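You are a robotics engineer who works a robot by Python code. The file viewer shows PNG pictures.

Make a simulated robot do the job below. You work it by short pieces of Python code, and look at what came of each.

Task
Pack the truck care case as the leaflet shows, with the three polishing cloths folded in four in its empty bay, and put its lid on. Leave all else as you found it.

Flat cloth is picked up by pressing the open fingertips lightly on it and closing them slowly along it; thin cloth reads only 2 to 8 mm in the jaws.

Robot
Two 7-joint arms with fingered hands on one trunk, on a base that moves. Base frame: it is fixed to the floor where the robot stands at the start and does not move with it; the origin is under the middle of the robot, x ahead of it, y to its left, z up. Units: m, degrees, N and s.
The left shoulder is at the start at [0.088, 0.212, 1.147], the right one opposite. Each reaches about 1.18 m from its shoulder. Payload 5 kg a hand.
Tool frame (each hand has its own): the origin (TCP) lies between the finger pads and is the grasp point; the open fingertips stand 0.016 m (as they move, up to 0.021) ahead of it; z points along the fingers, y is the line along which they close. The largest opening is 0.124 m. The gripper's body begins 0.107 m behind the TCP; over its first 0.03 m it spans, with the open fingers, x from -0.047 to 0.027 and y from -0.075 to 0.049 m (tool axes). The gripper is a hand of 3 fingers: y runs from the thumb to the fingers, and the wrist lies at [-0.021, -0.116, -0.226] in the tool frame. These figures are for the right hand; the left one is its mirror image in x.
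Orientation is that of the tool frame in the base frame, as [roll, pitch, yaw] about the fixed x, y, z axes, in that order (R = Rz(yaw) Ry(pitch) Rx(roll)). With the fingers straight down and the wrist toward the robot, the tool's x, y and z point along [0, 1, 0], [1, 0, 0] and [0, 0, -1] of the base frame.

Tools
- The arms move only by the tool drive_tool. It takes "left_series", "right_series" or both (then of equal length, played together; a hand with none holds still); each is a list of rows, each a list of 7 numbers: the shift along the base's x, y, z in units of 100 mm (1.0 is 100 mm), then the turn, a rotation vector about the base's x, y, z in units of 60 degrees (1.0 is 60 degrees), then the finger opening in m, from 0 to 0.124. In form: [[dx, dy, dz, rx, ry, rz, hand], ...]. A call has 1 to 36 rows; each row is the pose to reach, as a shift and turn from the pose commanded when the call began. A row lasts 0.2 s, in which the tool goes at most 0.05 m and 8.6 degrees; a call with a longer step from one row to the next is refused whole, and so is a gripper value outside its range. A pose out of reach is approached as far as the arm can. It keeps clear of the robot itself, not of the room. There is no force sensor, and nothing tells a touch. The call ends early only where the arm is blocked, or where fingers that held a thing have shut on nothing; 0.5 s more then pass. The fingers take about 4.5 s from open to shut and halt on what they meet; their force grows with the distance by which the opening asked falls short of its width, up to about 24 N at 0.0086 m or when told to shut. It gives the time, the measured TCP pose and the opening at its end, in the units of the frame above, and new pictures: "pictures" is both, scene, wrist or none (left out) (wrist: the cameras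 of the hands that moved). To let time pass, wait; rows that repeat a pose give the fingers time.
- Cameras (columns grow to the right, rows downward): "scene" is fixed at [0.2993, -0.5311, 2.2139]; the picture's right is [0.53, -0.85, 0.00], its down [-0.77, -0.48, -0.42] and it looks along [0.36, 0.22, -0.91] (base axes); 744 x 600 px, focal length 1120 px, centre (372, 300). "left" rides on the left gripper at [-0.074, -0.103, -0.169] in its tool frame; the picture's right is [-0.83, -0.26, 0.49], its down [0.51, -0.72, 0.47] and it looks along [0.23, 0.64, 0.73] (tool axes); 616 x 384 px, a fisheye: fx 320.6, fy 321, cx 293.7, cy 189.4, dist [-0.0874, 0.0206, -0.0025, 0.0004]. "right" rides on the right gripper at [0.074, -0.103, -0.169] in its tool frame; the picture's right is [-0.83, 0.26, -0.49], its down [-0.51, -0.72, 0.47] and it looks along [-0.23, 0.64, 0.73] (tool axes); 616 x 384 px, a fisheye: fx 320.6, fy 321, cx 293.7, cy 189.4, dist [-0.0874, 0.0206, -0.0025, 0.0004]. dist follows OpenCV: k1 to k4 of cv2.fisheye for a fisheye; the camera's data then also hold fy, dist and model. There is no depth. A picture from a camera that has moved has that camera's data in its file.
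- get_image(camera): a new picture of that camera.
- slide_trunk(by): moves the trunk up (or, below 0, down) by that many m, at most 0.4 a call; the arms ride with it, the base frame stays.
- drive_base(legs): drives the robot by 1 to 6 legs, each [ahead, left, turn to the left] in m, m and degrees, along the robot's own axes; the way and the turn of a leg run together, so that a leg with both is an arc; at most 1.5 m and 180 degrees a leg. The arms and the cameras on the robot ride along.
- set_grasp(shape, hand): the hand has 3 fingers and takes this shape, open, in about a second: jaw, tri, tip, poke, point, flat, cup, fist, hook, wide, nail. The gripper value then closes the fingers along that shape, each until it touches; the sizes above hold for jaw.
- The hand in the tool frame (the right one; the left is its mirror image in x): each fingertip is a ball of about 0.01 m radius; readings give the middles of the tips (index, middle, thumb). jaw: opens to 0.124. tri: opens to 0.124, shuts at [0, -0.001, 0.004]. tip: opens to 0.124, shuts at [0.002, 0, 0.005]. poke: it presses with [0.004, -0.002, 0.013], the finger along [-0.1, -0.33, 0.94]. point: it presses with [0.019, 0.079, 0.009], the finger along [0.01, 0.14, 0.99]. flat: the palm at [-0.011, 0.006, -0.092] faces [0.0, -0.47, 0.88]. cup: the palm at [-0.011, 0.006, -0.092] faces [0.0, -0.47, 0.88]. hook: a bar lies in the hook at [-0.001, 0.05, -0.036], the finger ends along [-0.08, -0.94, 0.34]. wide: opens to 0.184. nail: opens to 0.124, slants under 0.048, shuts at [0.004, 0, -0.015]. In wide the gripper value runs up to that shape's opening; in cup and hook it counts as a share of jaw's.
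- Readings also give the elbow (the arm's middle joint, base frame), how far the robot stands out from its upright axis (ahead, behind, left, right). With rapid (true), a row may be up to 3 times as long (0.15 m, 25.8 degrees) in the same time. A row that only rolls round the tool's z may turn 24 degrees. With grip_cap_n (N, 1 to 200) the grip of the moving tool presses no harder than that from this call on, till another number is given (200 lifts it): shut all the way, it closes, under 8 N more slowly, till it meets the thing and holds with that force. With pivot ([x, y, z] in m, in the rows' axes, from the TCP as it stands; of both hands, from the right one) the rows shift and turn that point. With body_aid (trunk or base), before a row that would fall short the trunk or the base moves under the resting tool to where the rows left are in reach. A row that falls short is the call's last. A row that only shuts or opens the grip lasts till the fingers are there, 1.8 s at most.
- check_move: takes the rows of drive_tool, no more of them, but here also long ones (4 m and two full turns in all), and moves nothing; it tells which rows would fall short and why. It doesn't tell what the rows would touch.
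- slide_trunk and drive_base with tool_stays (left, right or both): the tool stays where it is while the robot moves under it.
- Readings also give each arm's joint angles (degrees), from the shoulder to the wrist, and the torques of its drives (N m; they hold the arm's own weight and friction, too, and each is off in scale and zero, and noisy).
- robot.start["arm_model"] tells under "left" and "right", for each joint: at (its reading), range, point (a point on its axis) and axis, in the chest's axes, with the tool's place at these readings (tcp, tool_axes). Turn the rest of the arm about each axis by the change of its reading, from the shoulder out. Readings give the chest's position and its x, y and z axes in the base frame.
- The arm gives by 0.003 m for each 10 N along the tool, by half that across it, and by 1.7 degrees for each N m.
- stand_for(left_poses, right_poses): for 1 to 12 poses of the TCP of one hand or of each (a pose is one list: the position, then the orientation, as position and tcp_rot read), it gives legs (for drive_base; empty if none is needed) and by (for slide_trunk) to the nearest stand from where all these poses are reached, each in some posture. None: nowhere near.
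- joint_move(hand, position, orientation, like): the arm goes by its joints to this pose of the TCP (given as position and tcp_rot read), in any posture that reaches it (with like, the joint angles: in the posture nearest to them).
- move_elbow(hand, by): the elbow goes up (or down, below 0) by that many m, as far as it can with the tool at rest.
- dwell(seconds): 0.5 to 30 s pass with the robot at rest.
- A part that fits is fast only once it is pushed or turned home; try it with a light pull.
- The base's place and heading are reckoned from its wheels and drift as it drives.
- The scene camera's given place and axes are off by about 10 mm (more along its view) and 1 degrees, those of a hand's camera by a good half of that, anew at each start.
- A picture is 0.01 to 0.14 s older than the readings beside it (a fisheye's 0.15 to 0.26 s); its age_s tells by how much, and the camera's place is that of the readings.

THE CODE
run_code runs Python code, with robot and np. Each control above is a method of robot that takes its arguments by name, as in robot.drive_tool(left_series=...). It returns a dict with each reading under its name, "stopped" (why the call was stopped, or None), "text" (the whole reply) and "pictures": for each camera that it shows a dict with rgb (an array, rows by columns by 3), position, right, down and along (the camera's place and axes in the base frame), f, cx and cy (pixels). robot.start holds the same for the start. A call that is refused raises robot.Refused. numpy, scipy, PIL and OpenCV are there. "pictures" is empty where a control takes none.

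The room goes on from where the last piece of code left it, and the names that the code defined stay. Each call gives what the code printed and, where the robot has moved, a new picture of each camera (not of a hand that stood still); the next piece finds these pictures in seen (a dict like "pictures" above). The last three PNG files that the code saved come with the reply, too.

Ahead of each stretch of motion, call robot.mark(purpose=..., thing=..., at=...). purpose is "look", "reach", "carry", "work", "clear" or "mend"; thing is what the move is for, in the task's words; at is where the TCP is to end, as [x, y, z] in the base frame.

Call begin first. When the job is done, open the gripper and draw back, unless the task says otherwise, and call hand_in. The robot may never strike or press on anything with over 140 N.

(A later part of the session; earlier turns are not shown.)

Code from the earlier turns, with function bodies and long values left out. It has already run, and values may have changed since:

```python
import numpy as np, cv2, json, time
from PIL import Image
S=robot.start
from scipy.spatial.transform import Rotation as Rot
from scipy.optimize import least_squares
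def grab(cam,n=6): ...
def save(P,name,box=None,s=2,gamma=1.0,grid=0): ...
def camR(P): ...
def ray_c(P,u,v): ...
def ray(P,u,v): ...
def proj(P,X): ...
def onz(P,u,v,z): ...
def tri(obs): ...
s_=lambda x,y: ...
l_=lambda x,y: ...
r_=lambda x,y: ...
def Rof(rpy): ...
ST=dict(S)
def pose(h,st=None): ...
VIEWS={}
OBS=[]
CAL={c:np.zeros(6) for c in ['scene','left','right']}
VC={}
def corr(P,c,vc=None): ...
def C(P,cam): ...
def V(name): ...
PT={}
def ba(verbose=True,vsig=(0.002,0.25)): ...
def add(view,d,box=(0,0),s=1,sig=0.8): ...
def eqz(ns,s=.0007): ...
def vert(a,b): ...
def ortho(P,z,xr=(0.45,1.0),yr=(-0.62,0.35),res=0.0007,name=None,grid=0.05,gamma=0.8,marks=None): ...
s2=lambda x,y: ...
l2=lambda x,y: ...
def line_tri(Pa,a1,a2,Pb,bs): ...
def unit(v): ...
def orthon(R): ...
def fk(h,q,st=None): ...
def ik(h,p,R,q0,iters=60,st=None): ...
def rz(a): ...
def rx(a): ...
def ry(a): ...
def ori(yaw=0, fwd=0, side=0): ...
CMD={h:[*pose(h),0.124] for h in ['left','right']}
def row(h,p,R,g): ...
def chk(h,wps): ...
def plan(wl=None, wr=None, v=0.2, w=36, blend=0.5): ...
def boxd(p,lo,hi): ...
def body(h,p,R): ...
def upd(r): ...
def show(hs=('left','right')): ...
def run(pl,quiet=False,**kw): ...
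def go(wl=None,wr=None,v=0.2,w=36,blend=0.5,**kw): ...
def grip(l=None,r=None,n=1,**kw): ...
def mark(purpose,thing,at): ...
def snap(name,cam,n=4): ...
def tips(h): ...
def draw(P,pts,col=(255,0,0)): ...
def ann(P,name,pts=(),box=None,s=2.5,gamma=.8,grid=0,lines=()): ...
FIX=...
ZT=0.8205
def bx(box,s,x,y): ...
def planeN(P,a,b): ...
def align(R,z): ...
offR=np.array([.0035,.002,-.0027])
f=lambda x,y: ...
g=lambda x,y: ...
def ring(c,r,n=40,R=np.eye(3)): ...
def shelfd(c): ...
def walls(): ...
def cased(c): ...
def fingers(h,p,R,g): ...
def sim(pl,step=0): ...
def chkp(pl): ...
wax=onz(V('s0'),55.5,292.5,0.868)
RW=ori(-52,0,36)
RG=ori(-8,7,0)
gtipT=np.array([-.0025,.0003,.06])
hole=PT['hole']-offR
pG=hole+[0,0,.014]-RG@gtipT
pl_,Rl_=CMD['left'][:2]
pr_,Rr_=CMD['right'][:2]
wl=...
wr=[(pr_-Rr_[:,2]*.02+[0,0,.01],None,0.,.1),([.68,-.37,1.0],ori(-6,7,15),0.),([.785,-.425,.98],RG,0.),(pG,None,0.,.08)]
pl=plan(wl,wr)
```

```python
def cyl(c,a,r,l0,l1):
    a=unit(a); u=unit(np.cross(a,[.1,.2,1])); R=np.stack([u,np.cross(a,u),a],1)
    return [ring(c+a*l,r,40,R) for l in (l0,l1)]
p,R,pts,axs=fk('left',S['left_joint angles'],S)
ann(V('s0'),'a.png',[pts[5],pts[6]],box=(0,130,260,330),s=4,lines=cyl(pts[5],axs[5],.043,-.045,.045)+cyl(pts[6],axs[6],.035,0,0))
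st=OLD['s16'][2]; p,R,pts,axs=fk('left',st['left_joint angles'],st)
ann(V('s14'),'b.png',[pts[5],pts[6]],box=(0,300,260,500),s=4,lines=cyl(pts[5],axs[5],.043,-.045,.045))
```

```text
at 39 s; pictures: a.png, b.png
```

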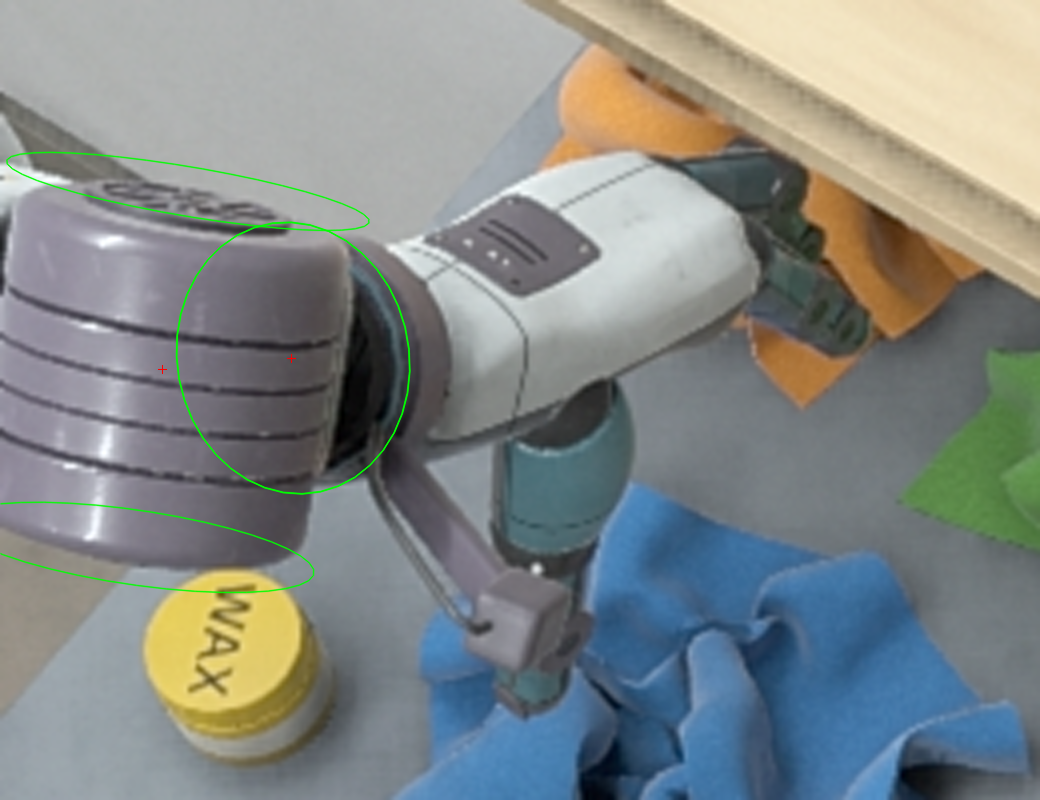

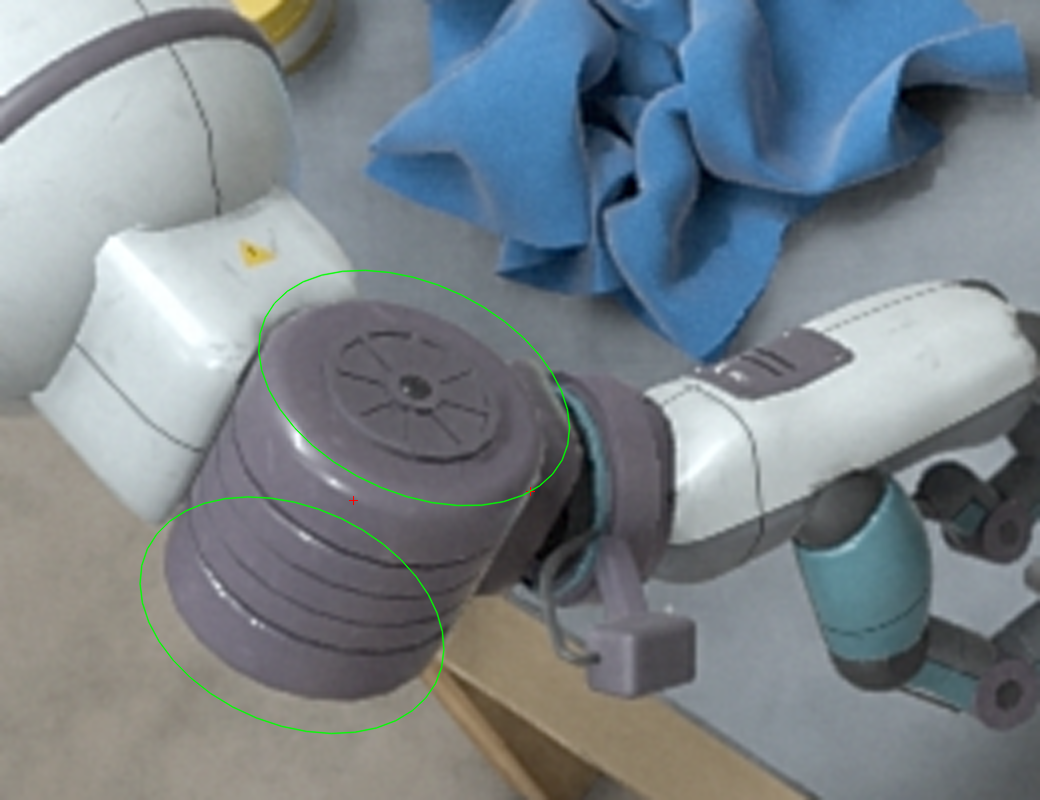

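```python
def body(h,p,R):
    sx=1 if h=='right' else -1
    S_=[((-.0214,-.1158,-.2255),.057),((-.021,-.083,-.182),.038),((-.015,-.05,-.14),.034),((-.01,-.02,-.11),.032),((-.003,.02,-.085),.03),((.074,-.103,-.172),.022),((0,-.04,-.09),.025)]
    return np.array([p+R@(np.array(c)*[sx,1,1]) for c,r in S_]),np.array([r for c,r in S_])
RW=ori(-85,0,36); RG=ori(-8,8,0)
pG=hole+[0,0,.014]-RG@gtipT
wl=[(pl_+[0,.03,.04],None,.036,.1),([.62,-.02,.98],ori(-22,0,-8),.045),([.62,.12,.97],ori(-60,0,18),None),(wax-RW[:,2]*.06+[0,0,.015],RW,None)]
wr=[(pr_-Rr_[:,2]*.02+[0,0,.01],None,0.,.1),([.68,-.37,1.0],ori(-6,8,15),0.),([.785,-.425,.98],RG,0.),(pG,None,0.,.08)]
pl=plan(wl,wr); sim(pl,4); chkp(pl)
```

```text
left 0 [ 0.582 -0.19   0.912] [118.  27. -95. 129.  35. -70. 125.] elbow [0.53 0.4  1.11] wrist [ 0.466 -0.043  1.084] shelf 0.198 case 0.132 fing 0.117
left 4 [ 0.588 -0.141  0.953] [124.  33. -94. 131.  44. -67. 116.] elbow [0.51 0.44 1.16] wrist [ 0.477 -0.     1.134] shelf 0.170 case 0.154 fing 0.121
left 8 [ 0.607 -0.068  0.969] [133.  39. -97. 130.  58. -63.  92.] elbow [0.48 0.49 1.21] wrist [0.513 0.046 1.176] shelf 0.137 case 0.172 fing 0.125
left 12 [0.62  0.008 0.978] [ 138.   45. -101.  129.   66.  -61.   64.] elbow [0.44 0.53 1.24] wrist [0.531 0.096 1.199] shelf 0.124 case 0.203 fing 0.157
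left 16 [0.62  0.093 0.972] [ 142.   55. -105.  132.   68.  -54.   30.] elbow [0.37 0.59 1.24] wrist [0.523 0.171 1.194] shelf 0.146 case 0.249 fing 0.215
left 20 [0.601 0.167 0.947] [ 141.   70. -111.  138.   66.  -42.   -5.] elbow [0.28 0.65 1.2 ] wrist [0.483 0.259 1.152] shelf 0.206 case 0.312 fing 0.284
left 23 [0.589 0.198 0.932] [ 141.   77. -114.  139.   69.  -36.  -25.] elbow [0.22 0.67 1.18] wrist [0.464 0.303 1.126] shelf 0.236 case 0.346 fing 0.315
left 24 rows; clear shelf 0.122 case 0.132 fingers-case 0.116 table 0.129; ik err 0.0002; max dq 10 [ 141.   77. -114.  139.   69.  -36.  -25.]
right 0 [ 0.572 -0.225  0.935] [ 45.  92. -37. 132.  51.   5.  97.] elbow [ 0.12 -0.69  1.16] wrist [ 0.436 -0.432  0.993] shelf 0.222 case 0.136 fing 0.123
right 4 [ 0.586 -0.261  0.958] [ 35. 101. -25. 131.  42.   5. 109.] elbow [ 0.12 -0.68  1.23] wrist [ 0.448 -0.456  1.044] shelf 0.189 case 0.138 fing 0.124
right 8 [ 0.642 -0.326  0.983] [ 23. 122. -10. 127.  41.  -4. 111.] elbow [ 0.17 -0.62  1.39] wrist [ 0.495 -0.453  1.147] shelf 0.115 case 0.142 fing 0.100
right 12 [ 0.701 -0.381  0.996] [ 15. 139.  -6. 121.  42. -11. 110.] elbow [ 0.23 -0.53  1.48] wrist [ 0.55  -0.432  1.194] shelf 0.061 case 0.148 fing 0.079
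right 16 [ 0.764 -0.414  0.984] [  7. 145.  -3. 112.  50. -14. 103.] elbow [ 0.29 -0.49  1.49] wrist [ 0.616 -0.428  1.19 ] shelf 0.037 case 0.139 fing 0.065
right 20 [ 0.808 -0.425  0.949] [ -2. 144.   3. 106.  53. -17.  98.] elbow [ 0.34 -0.49  1.45] wrist [ 0.661 -0.426  1.156] shelf 0.027 case 0.103 fing 0.060
right 23 [ 0.823 -0.425  0.929] [ -6. 143.   5. 104.  51. -18.  99.] elbow [ 0.35 -0.5   1.43] wrist [ 0.676 -0.425  1.136] shelf 0.018 case 0.087 fing 0.065
right 24 rows; clear shelf 0.018 case 0.087 fingers-case 0.060 table 0.113; ik err 0.0002; max dq 7 [ -6. 143.   5. 104.  51. -18.  99.]
 hands apart: min 0.010 at row 0, end 0.479
every row is in reach
left
at 39 s; pictures: scene
```

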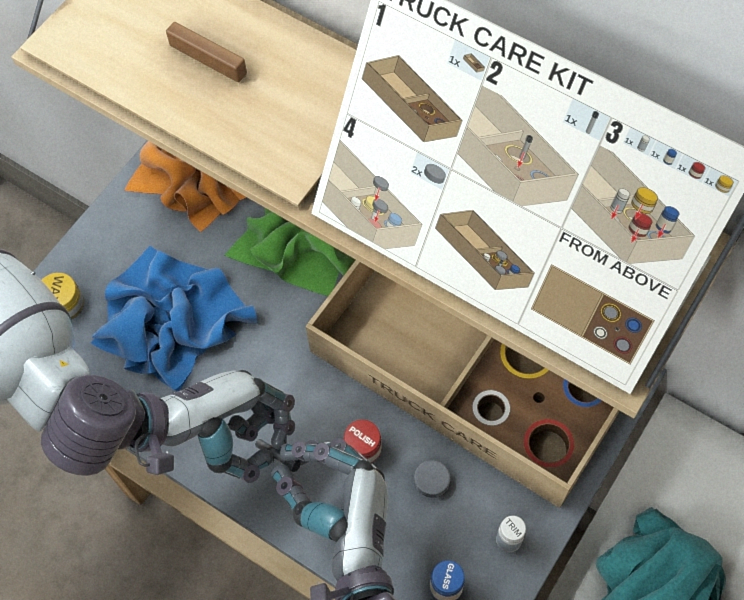

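```python
mark('clear','tyre gauge',CMD['left'][0])
grip(l=0.028)
snap('l17','left'); snap('r17','right'); snap('s17','scene')
print(ST['right_fingertips'],ST['right_grip_width'])
ann(V('l17'),'a.png',box=(250,140,430,300),s=6,gamma=.6)
ann(V('r17'),'b.png',list(tips('right')),box=(200,160,400,340),s=5,gamma=.6)
ann(V('s17'),'c.png',box=(230,400,370,520),s=7,gamma=.6)
```

```text
t 40.8 chest [0.0701, 0.0001, 1.1629]
left pos [ 0.5821 -0.1914  0.9082] dev mm [ 0.1  0.5 -0.3] deg [-0.2 -0.1 -0. ] grip 0.0288 q [117.5, 26.6, -95.2, 128.9, 34.1, -69.6, 125.2] elbow [0.5289, 0.394, 1.1082] tau [32.5, -0.06, 21.6, 2.08, -1.37, 0.77, -0.38]
[[0.0125, 0.0068, 0.005], [-0.0117, 0.0118, 0.0054], [-0.0004, -0.0154, 0.0036]] 0.005
at 41 s; pictures: scene, left, a.png, b.png, c.png
```

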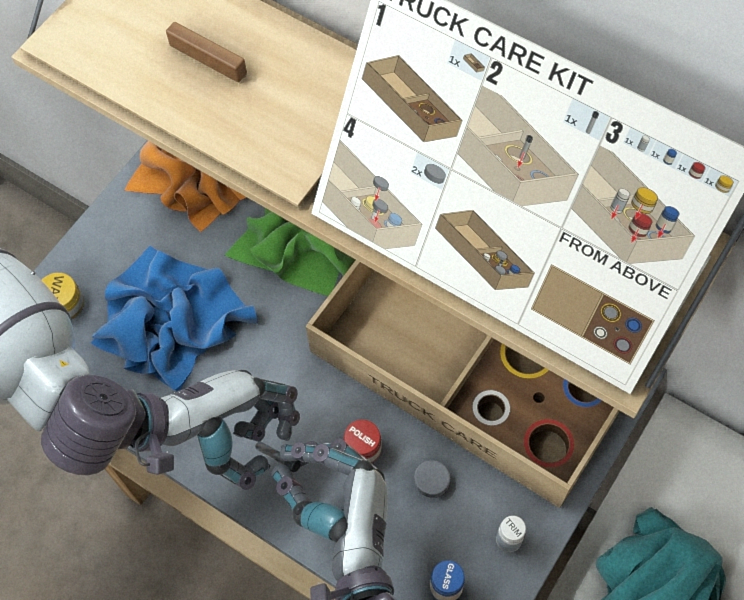

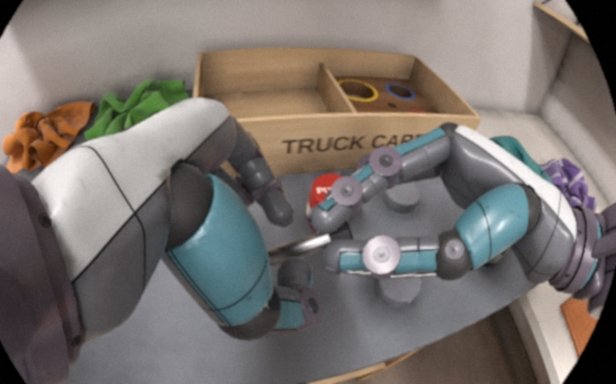

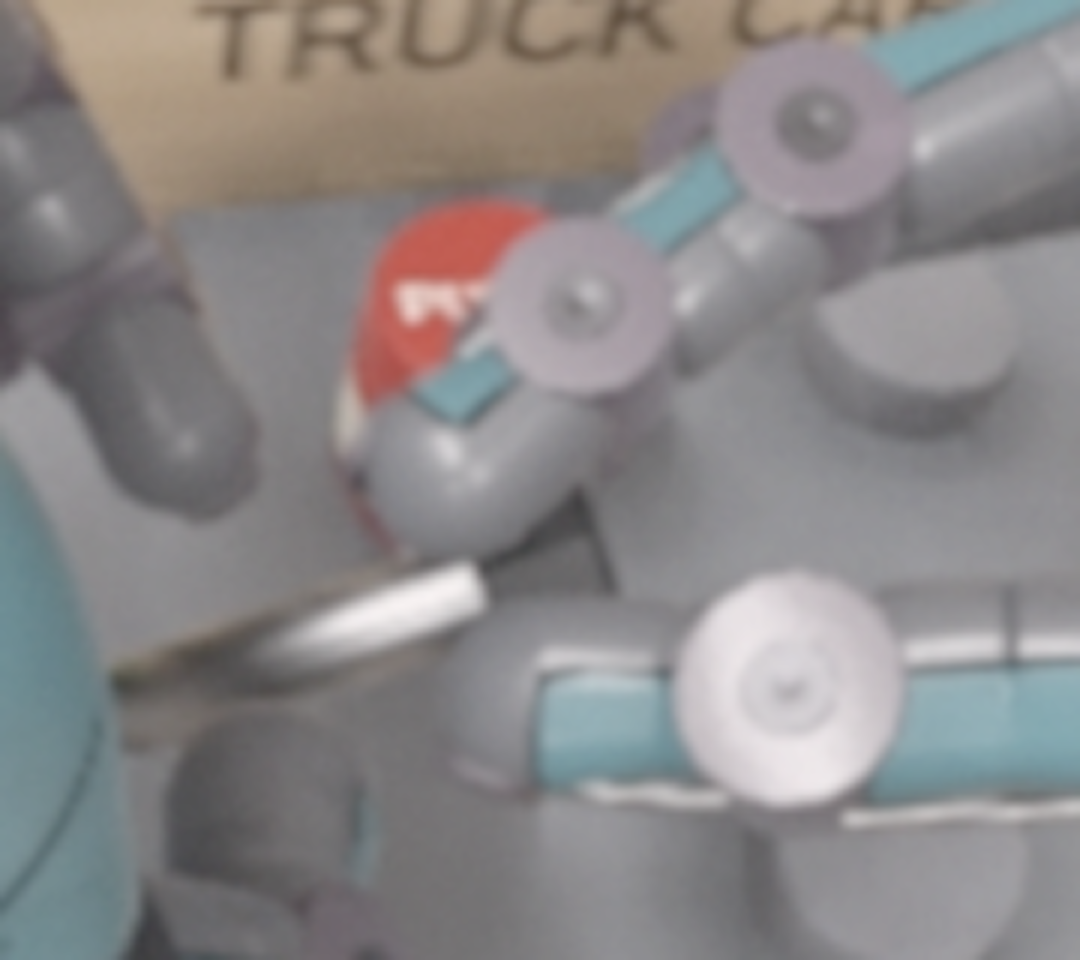

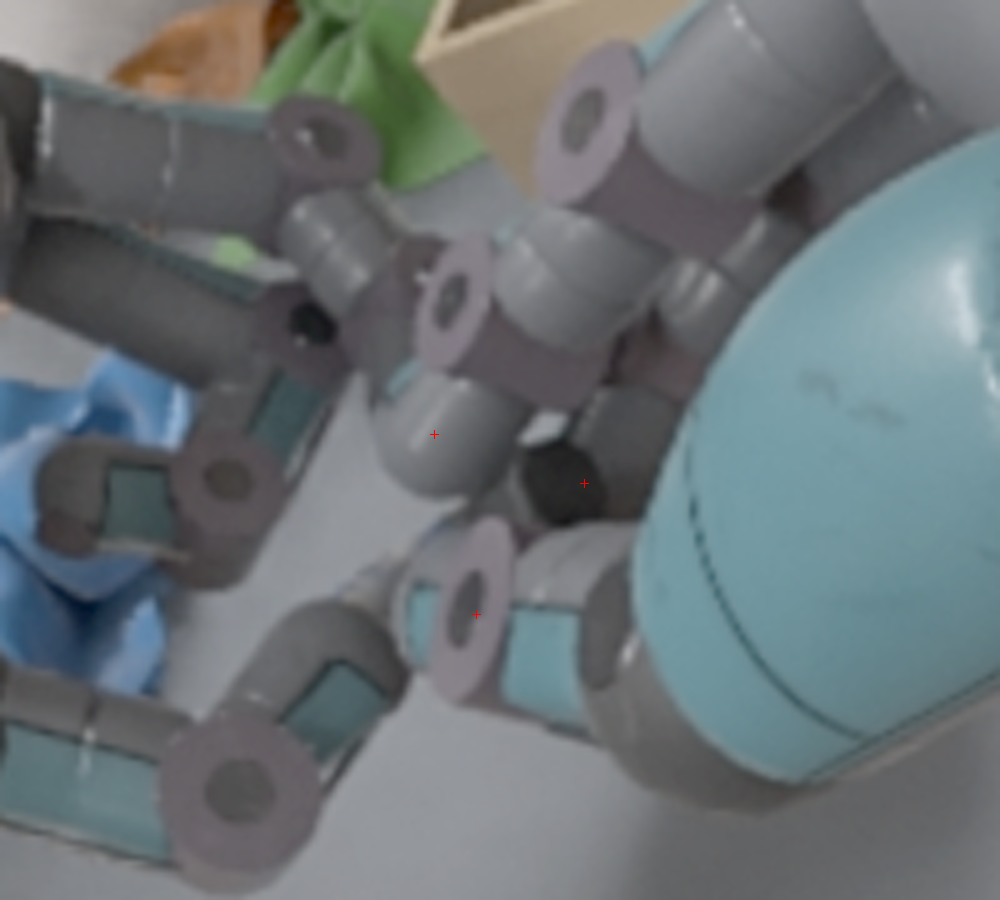

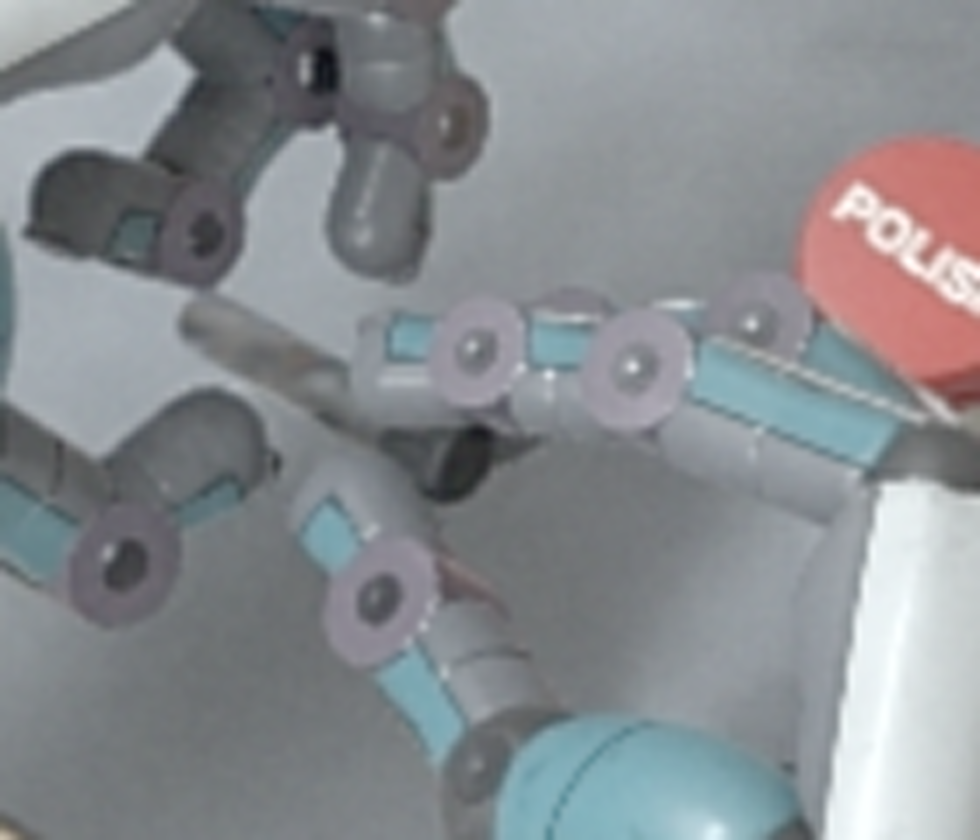

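```python
mark('carry','tyre gauge',pG-[0,0,.035])
pl=plan(wl,wr); run(pl)
snap('l18','left'); snap('r18','right',6); snap('s18','scene')
p,R=pose('right'); print(ST['right_fingertips'])
ann(V('r18'),'a.png',[PT['hole']-offR,p+R@gtipT],box=(180,180,380,360),s=6,gamma=.6)
ann(V('s18'),'b.png',[PT['hole'],p+R@gtipT+offR],box=(440,320,620,480),s=6,gamma=.6)
ann(V('r18'),'c.png',[PT[k] for k in PT if k[0] not in 'RL'],s=2.5)
```

```text
t 46.0 chest [0.0701, 0.0002, 1.1629]
left pos [0.5886 0.1981 0.9321] dev mm [0.  0.1 0.6] deg [-0.   0.1 -0.1] grip 0.0442 q [141.2, 77.2, -113.9, 139.3, 69.5, -35.7, -25.8] elbow [0.2231, 0.671, 1.1821] tau [21.75, -10.12, 20.4, -0.65, -0.31, 1.39, -0.38]
right pos [ 0.8233 -0.4246  0.9282] dev mm [-0.1 -0.  -0.4] deg [0.  0.1 0.2] grip 0.005 q [-7.8, 133.4, 15.0, 103.5, 59.0, -26.3, 82.3] elbow [0.3321, -0.5531, 1.384] tau [37.74, 20.88, 17.61, -9.07, -0.6, 0.63, -0.15]
[[0.0125, 0.0068, 0.005], [-0.0117, 0.0118, 0.0054], [-0.0004, -0.0154, 0.0036]]
at 46 s; pictures: scene, right, left, a.png, b.png, c.png
```

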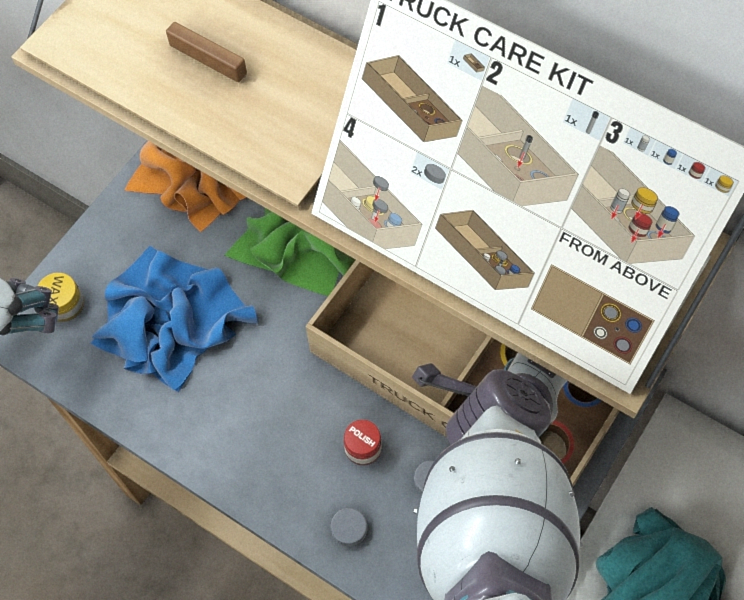

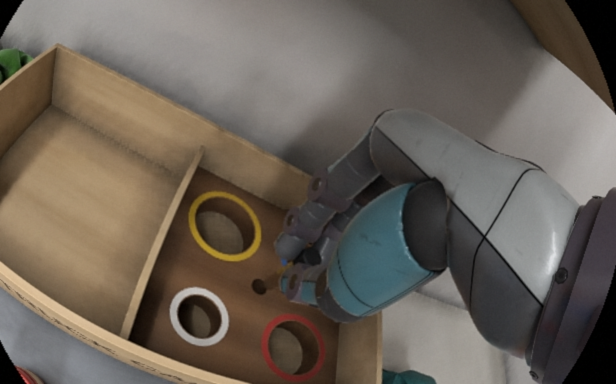

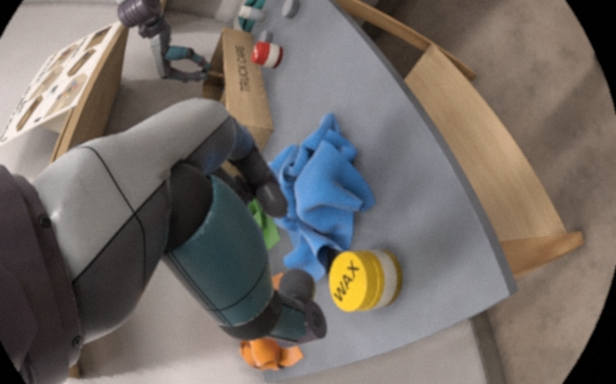

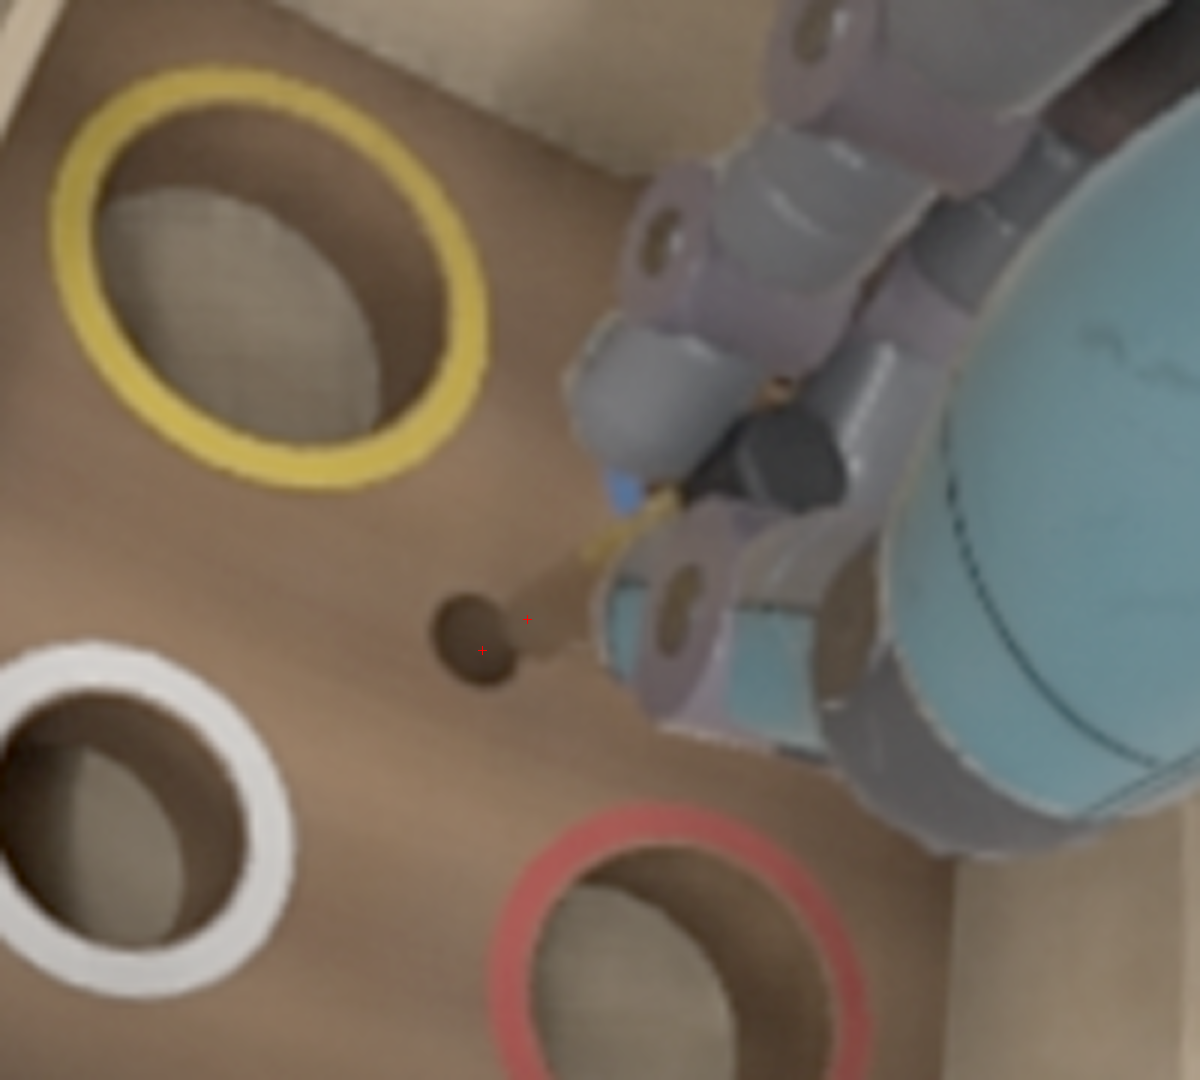

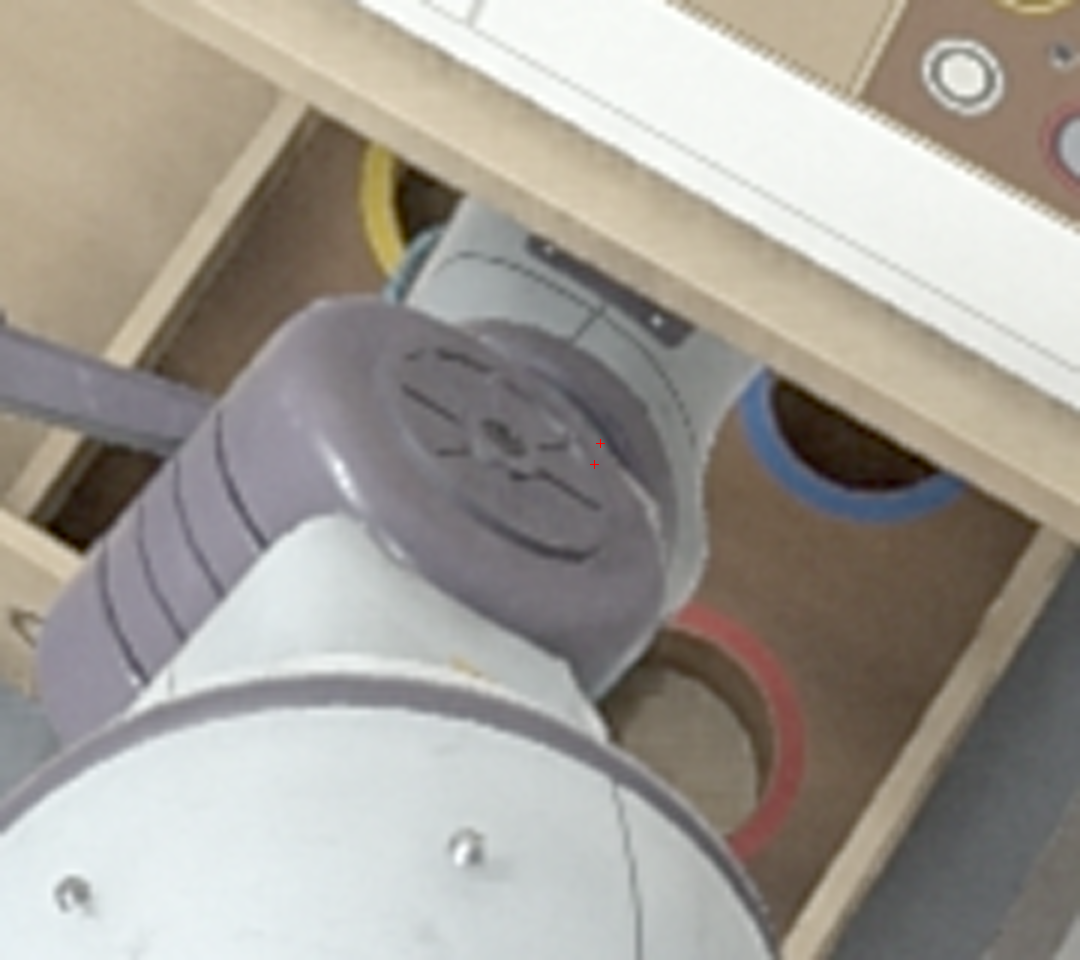

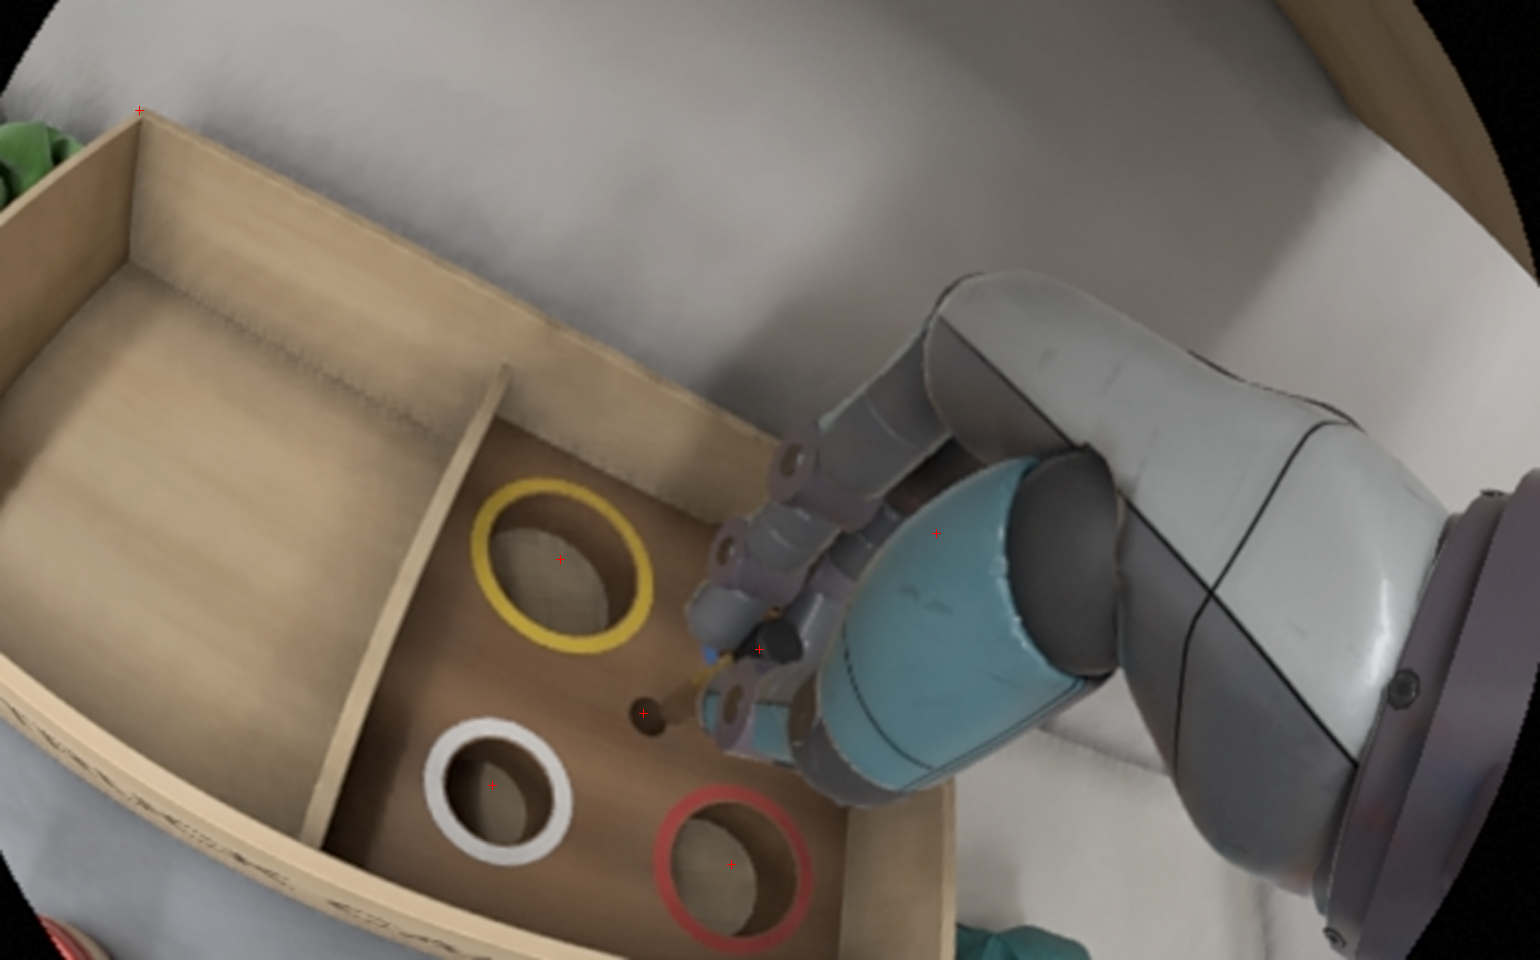

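```python
from scipy.ndimage import map_coordinates, gaussian_filter
def edge_pts(P,X,Xn,span=4,col=None,sign=0):
    # search the strongest colour edge along the image normal (X -> Xn) at each model point
    im=cv2.cvtColor(P['rgb'],cv2.COLOR_RGB2LAB).astype(np.float32)
    u=proj(P,X); n=proj(P,Xn)-u
    t=np.gradient(u,axis=0); t/=np.linalg.norm(t,axis=1)[:,None]; nn=np.stack([-t[:,1],t[:,0]],1); nn*=np.sign((nn*n).sum(1))[:,None]
    s=np.arange(-span,span+.01,.1); q=u[:,None]+s[None,:,None]*nn[:,None]
    v=np.stack([map_coordinates(im[...,k],[q[...,1],q[...,0]],order=3,mode='nearest') for k in range(3)],-1)
    g=np.gradient(gaussian_filter(v,(0,4,0)),axis=1)*10
    m=np.linalg.norm(g,axis=2) if col is None else g@unit(col)
    i=m.argmax(1); ok=(i>2)&(i<len(s)-3)&(u[:,0]>3)&(u[:,1]>3)&(u[:,0]<im.shape[1]-3)&(u[:,1]<im.shape[0]-3)
    return q[np.arange(len(u)),i],m.max(1)*ok
def ringpts(P,c,r,span=3,col=None,arc=(0,360),thr=3,n=72):
    t=np.radians(np.linspace(*arc,n)); d=np.stack([np.cos(t),np.sin(t),0*t],1)
    q,m=edge_pts(P,np.array(c)+r*d,np.array(c)+(r-.002)*d,span,col)
    return q[m>thr]
def fitcirc(P,q,z,r=None):
    X=np.array([onz(P,*a,z) for a in q])[:,:2]; c=X.mean(0); r0=np.linalg.norm(X-c,axis=1).mean()
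    so=least_squares(lambda x:np.linalg.norm(X-x[:2],axis=1)-(r or x[2]),[*c,r0],loss='cauchy',f_scale=.0004,x_scale=.001)
    return np.r_[so.x[:2],z],(r or so.x[2]),np.median(np.abs(so.fun)),len(q)
RC={'yellow':(.0357,[1,-.2,1]),'white':(.0245,[1,-.1,-.2]),'red':(.0318,[0,1,0]),'blue':(.028,[0,0,-1]),'hole':(.0074,[-1,0,0])}
def rings(vn,names,arcs={}):
    P=V(vn); out={}
    for k in names:
        c=PT[k].copy()
        for sp in (5,2.5):
            q=ringpts(P,c,RC[k][0],sp,RC[k][1],arcs.get(k,(0,360)),thr=1.5); c,r,e,n=fitcirc(P,q,PT[k][2],RC[k][0] if k in arcs else None)
        print(vn,k,c,'r %.4f e %.5f n %d'%(r,e,n),'d mm',((c-PT[k])*1000).round(1)); out[k]=c
    return out
o=rings('r18',['yellow','white','red','hole'])
for k,c in o.items(): OBS.append(('r18',k,*proj(V('r18'),c),.3))
add('r18',{'cBLt':(143,107)},s=2.5,sig=.8)
o=rings('s0',['white','red','hole'])
OBS[:]=[x for x in OBS if not(x[0]=='s0' and x[1] in o)]
for k,c in o.items(): OBS.append(('s0',k,*proj(V('s0'),c),.25))
ba(False); print(VC['r18'],CAL['right'])
for k in RC: print(k,PT[k])
im=VIEWS['r18'][1]['rgb'][240:305,245:330].astype(float); lo,hi=np.percentile(im[30:60,15:35],[1,99],axis=(0,1))
Image.fromarray(cv2.resize(np.clip((im-lo)/(hi-lo)*200+20,0,255).astype(np.uint8),None,fx=14,fy=14,interpolation=cv2.INTER_CUBIC)).save('a.png')
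save(V('l18'),'b.png',box=(130,0,290,120),s=7,gamma=.7)
```

```text
r18 yellow [ 0.883  -0.3864  0.8524] r 0.0364 e 0.00010 n 72 d mm [ 0.2 -2.1  0. ]
r18 white [ 0.7901 -0.3824  0.8524] r 0.0243 e 0.00008 n 72 d mm [-0.9 -2.4  0. ]
r18 red [ 0.7862 -0.4688  0.8525] r 0.0322 e 0.00016 n 72 d mm [-1.5 -2.7  0. ]
r18 hole [ 0.8342 -0.4281  0.8525] r 0.0073 e 0.00014 n 72 d mm [-0.8 -1.8  0. ]
s0 white [ 0.7907 -0.3802  0.8524] r 0.0242 e 0.00013 n 72 d mm [-0.3 -0.1  0. ]
s0 red [ 0.787  -0.4661  0.8525] r 0.0320 e 0.00018 n 72 d mm [-0.7 -0.1  0. ]
s0 hole [ 0.8348 -0.4261  0.8525] r 0.0073 e 0.00011 n 72 d mm [-0.3  0.1  0. ]
[ 0.0005  0.0012 -0.0008 -0.001   0.0002  0.0009] [-0.0036 -0.0057 -0.0013 -0.0036  0.0102 -0.0018]
yellow [ 0.8823 -0.3848  0.8533]
white [ 0.7901 -0.3808  0.8534]
red [ 0.7863 -0.4667  0.8536]
blue [ 0.8788 -0.4717  0.8533]
hole [ 0.8342 -0.4265  0.8532]
at 46 s; pictures: a.png, b.png
```

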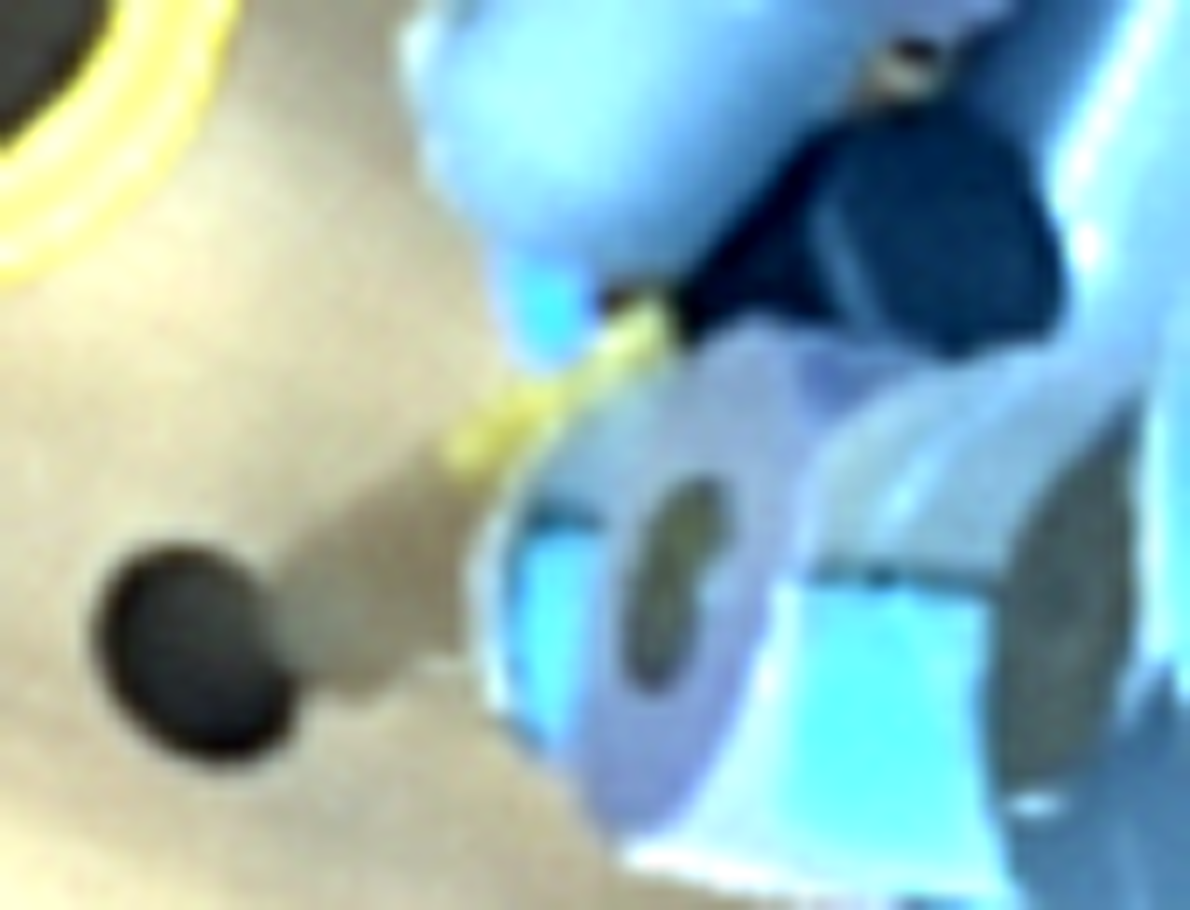

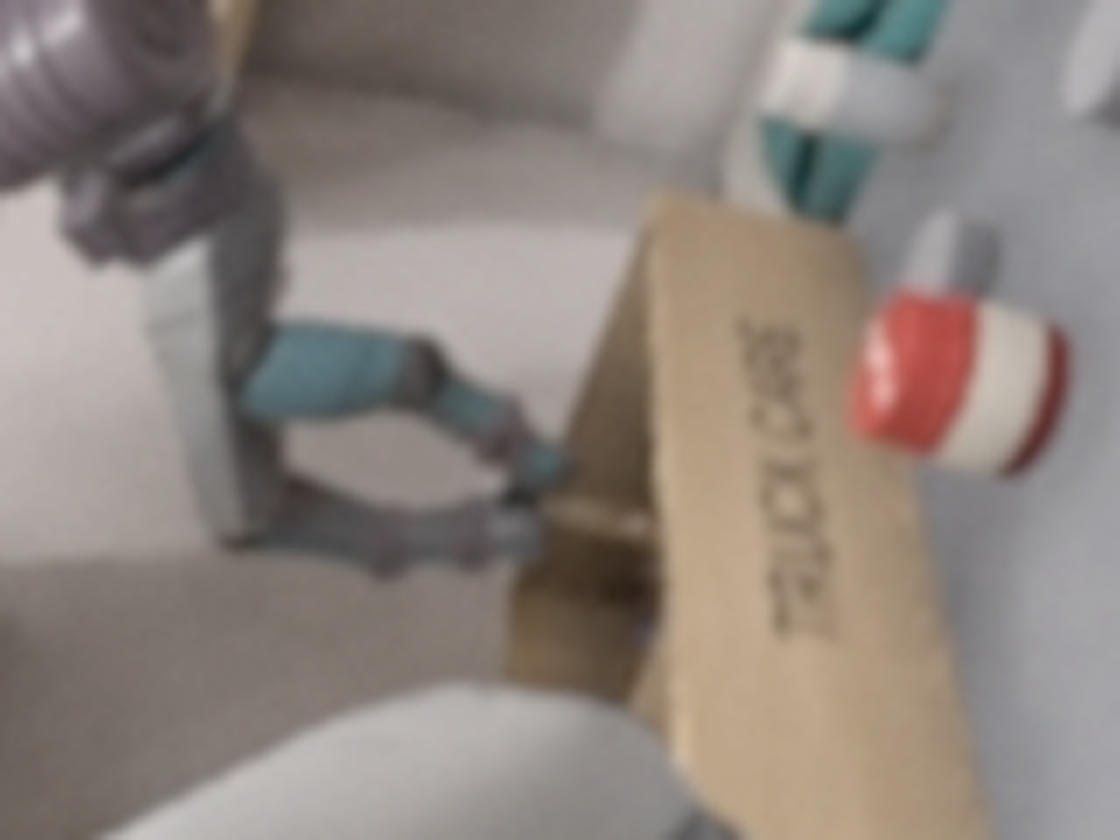

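```python
def toolpose(vn):
    # tool pose in the common frame, as seen by that view
    h,P,st=VIEWS[vn][:3]; p,R=pose(h,st); vc=VC.get(vn,np.zeros(6)); D=Rot.from_rotvec(vc[3:]).as_matrix()
    return P['position']+vc[:3]+D@(p-P['position']),D@R
P=V('r18'); p,R=toolpose('r18')
o,d1=ray(P,311.3,255.8); _,d2=ray(P,268.8,283.2)
cc=p+R@np.array([-.0017,-.0007,.0045])
nl=planeN(V('l18'),bx((130,0),7,510,497),bx((130,0),7,645,528))
def rs(x):
    a=o+d1*x[0]; b=o+d2*x[1]; u=unit(b-a); e=(cc-a)-u*((cc-a)@u)
    return np.r_[(np.linalg.norm(b-a)-.0695)/.001,e/.001,((cc-a)@u-.0125)/.0015,(u@nl)/.04]
so=least_squares(rs,[.21,.27]); a=o+d1*so.x[0]; b=o+d2*so.x[1]
print(so.fun,'head',R.T@(a-p),'tip',R.T@(b-p),'dir',unit(b-a),'tip world',b,'hole',PT['hole'])
for L in (-.002,.002): print(o+d2*(so.x[1]+L))
ortho(V('s0'),.8275,xr=(.52,.58),yr=(-.2,-.1),res=.0001,grid=.01,name='a.png');
```

```text
[-0.1198 -1.5566 -0.5436 -0.1589  0.8089  0.6825] head [-0.0002  0.0008 -0.0092] tip [-0.0038  0.0006  0.0601] dir [ 0.1256 -0.0703 -0.9896] tip world [ 0.8321 -0.4285  0.868 ] hole [ 0.8342 -0.4265  0.8532]
[ 0.8312 -0.4277  0.8696]
[ 0.833  -0.4293  0.8664]
at 46 s; pictures: a.png
```

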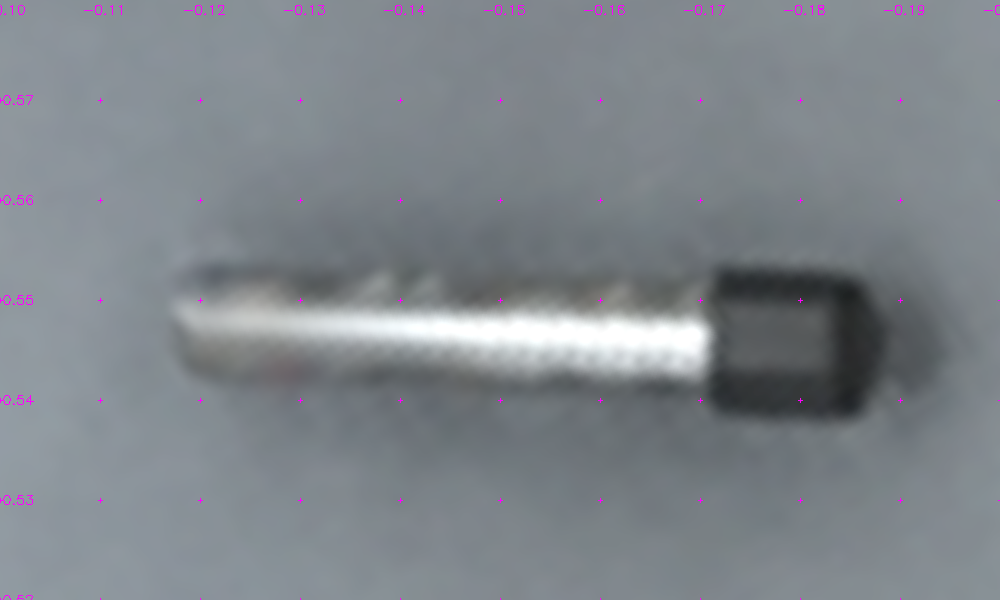

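```python
b=np.array([.8316,-.4281,.8688]); gt=R.T@(b-p); gd=R.T@unit(b-a)
dG=p-pose('right')[0]; DG=R@pose('right')[1].T   # common frame minus told
def gauge_at(z,Rw):  # Rw: wanted true orientation
    return np.r_[PT['hole'][:2],z]-Rw@gt-dG, DG.T@Rw
R1=rx(3.5)@R
p1,Rc1=gauge_at(PT['hole'][2]+.002,R1)
pl=plan(None,[(p1+[0,0,.005],Rc1,0.,.03),(p1,None,0.,.02)],blend=.2); sim(pl); run(pl)
snap('r19','right',6)
o_=rings('r19',['yellow','white','red'])
def enh(P,box,s,name,ref):
    im=P['rgb'][box[1]:box[3],box[0]:box[2]].astype(float); lo,hi=np.percentile(P['rgb'][ref[1]:ref[3],ref[0]:ref[2]],[1,99],axis=(0,1))
    Image.fromarray(cv2.resize(np.clip((im-lo)/(hi-lo)*200+20,0,255).astype(np.uint8),None,fx=s,fy=s,interpolation=cv2.INTER_CUBIC)).save(name)
enh(VIEWS['r19'][1],(245,240,330,305),14,'a.png',(255,270,278,300))
```

```text
right 4 rows; clear shelf 0.018 case 0.075 fingers-case 0.062 table 0.151; ik err 0.0001; max dq 2 [ -9. 132.  15. 102.  60. -23.  82.]
 hands apart: min 0.483 at row 0, end 0.490
t 47.2 chest [0.0702, 0.0001, 1.1629]
right pos [ 0.8256 -0.4265  0.9139] dev mm [-0.3  0.1 -0.9] deg [-0.2 -0.  -0.1] grip 0.0048 q [-9.6, 131.8, 15.6, 102.2, 59.4, -23.4, 82.3] elbow [0.3321, -0.5621, 1.37] tau [38.45, 20.72, 17.95, -8.51, -0.51, 0.64, -0.22]
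r19 yellow [ 0.8799 -0.386   0.8533] r 0.0361 e 0.00011 n 72 d mm [-2.4 -1.2  0. ]
r19 white [ 0.7877 -0.3822  0.8534] r 0.0241 e 0.00008 n 72 d mm [-2.3 -1.3  0. ]
r19 red [ 0.784  -0.4679  0.8536] r 0.0320 e 0.00017 n 63 d mm [-2.3 -1.2  0. ]
at 47 s; pictures: scene, right, a.png
```

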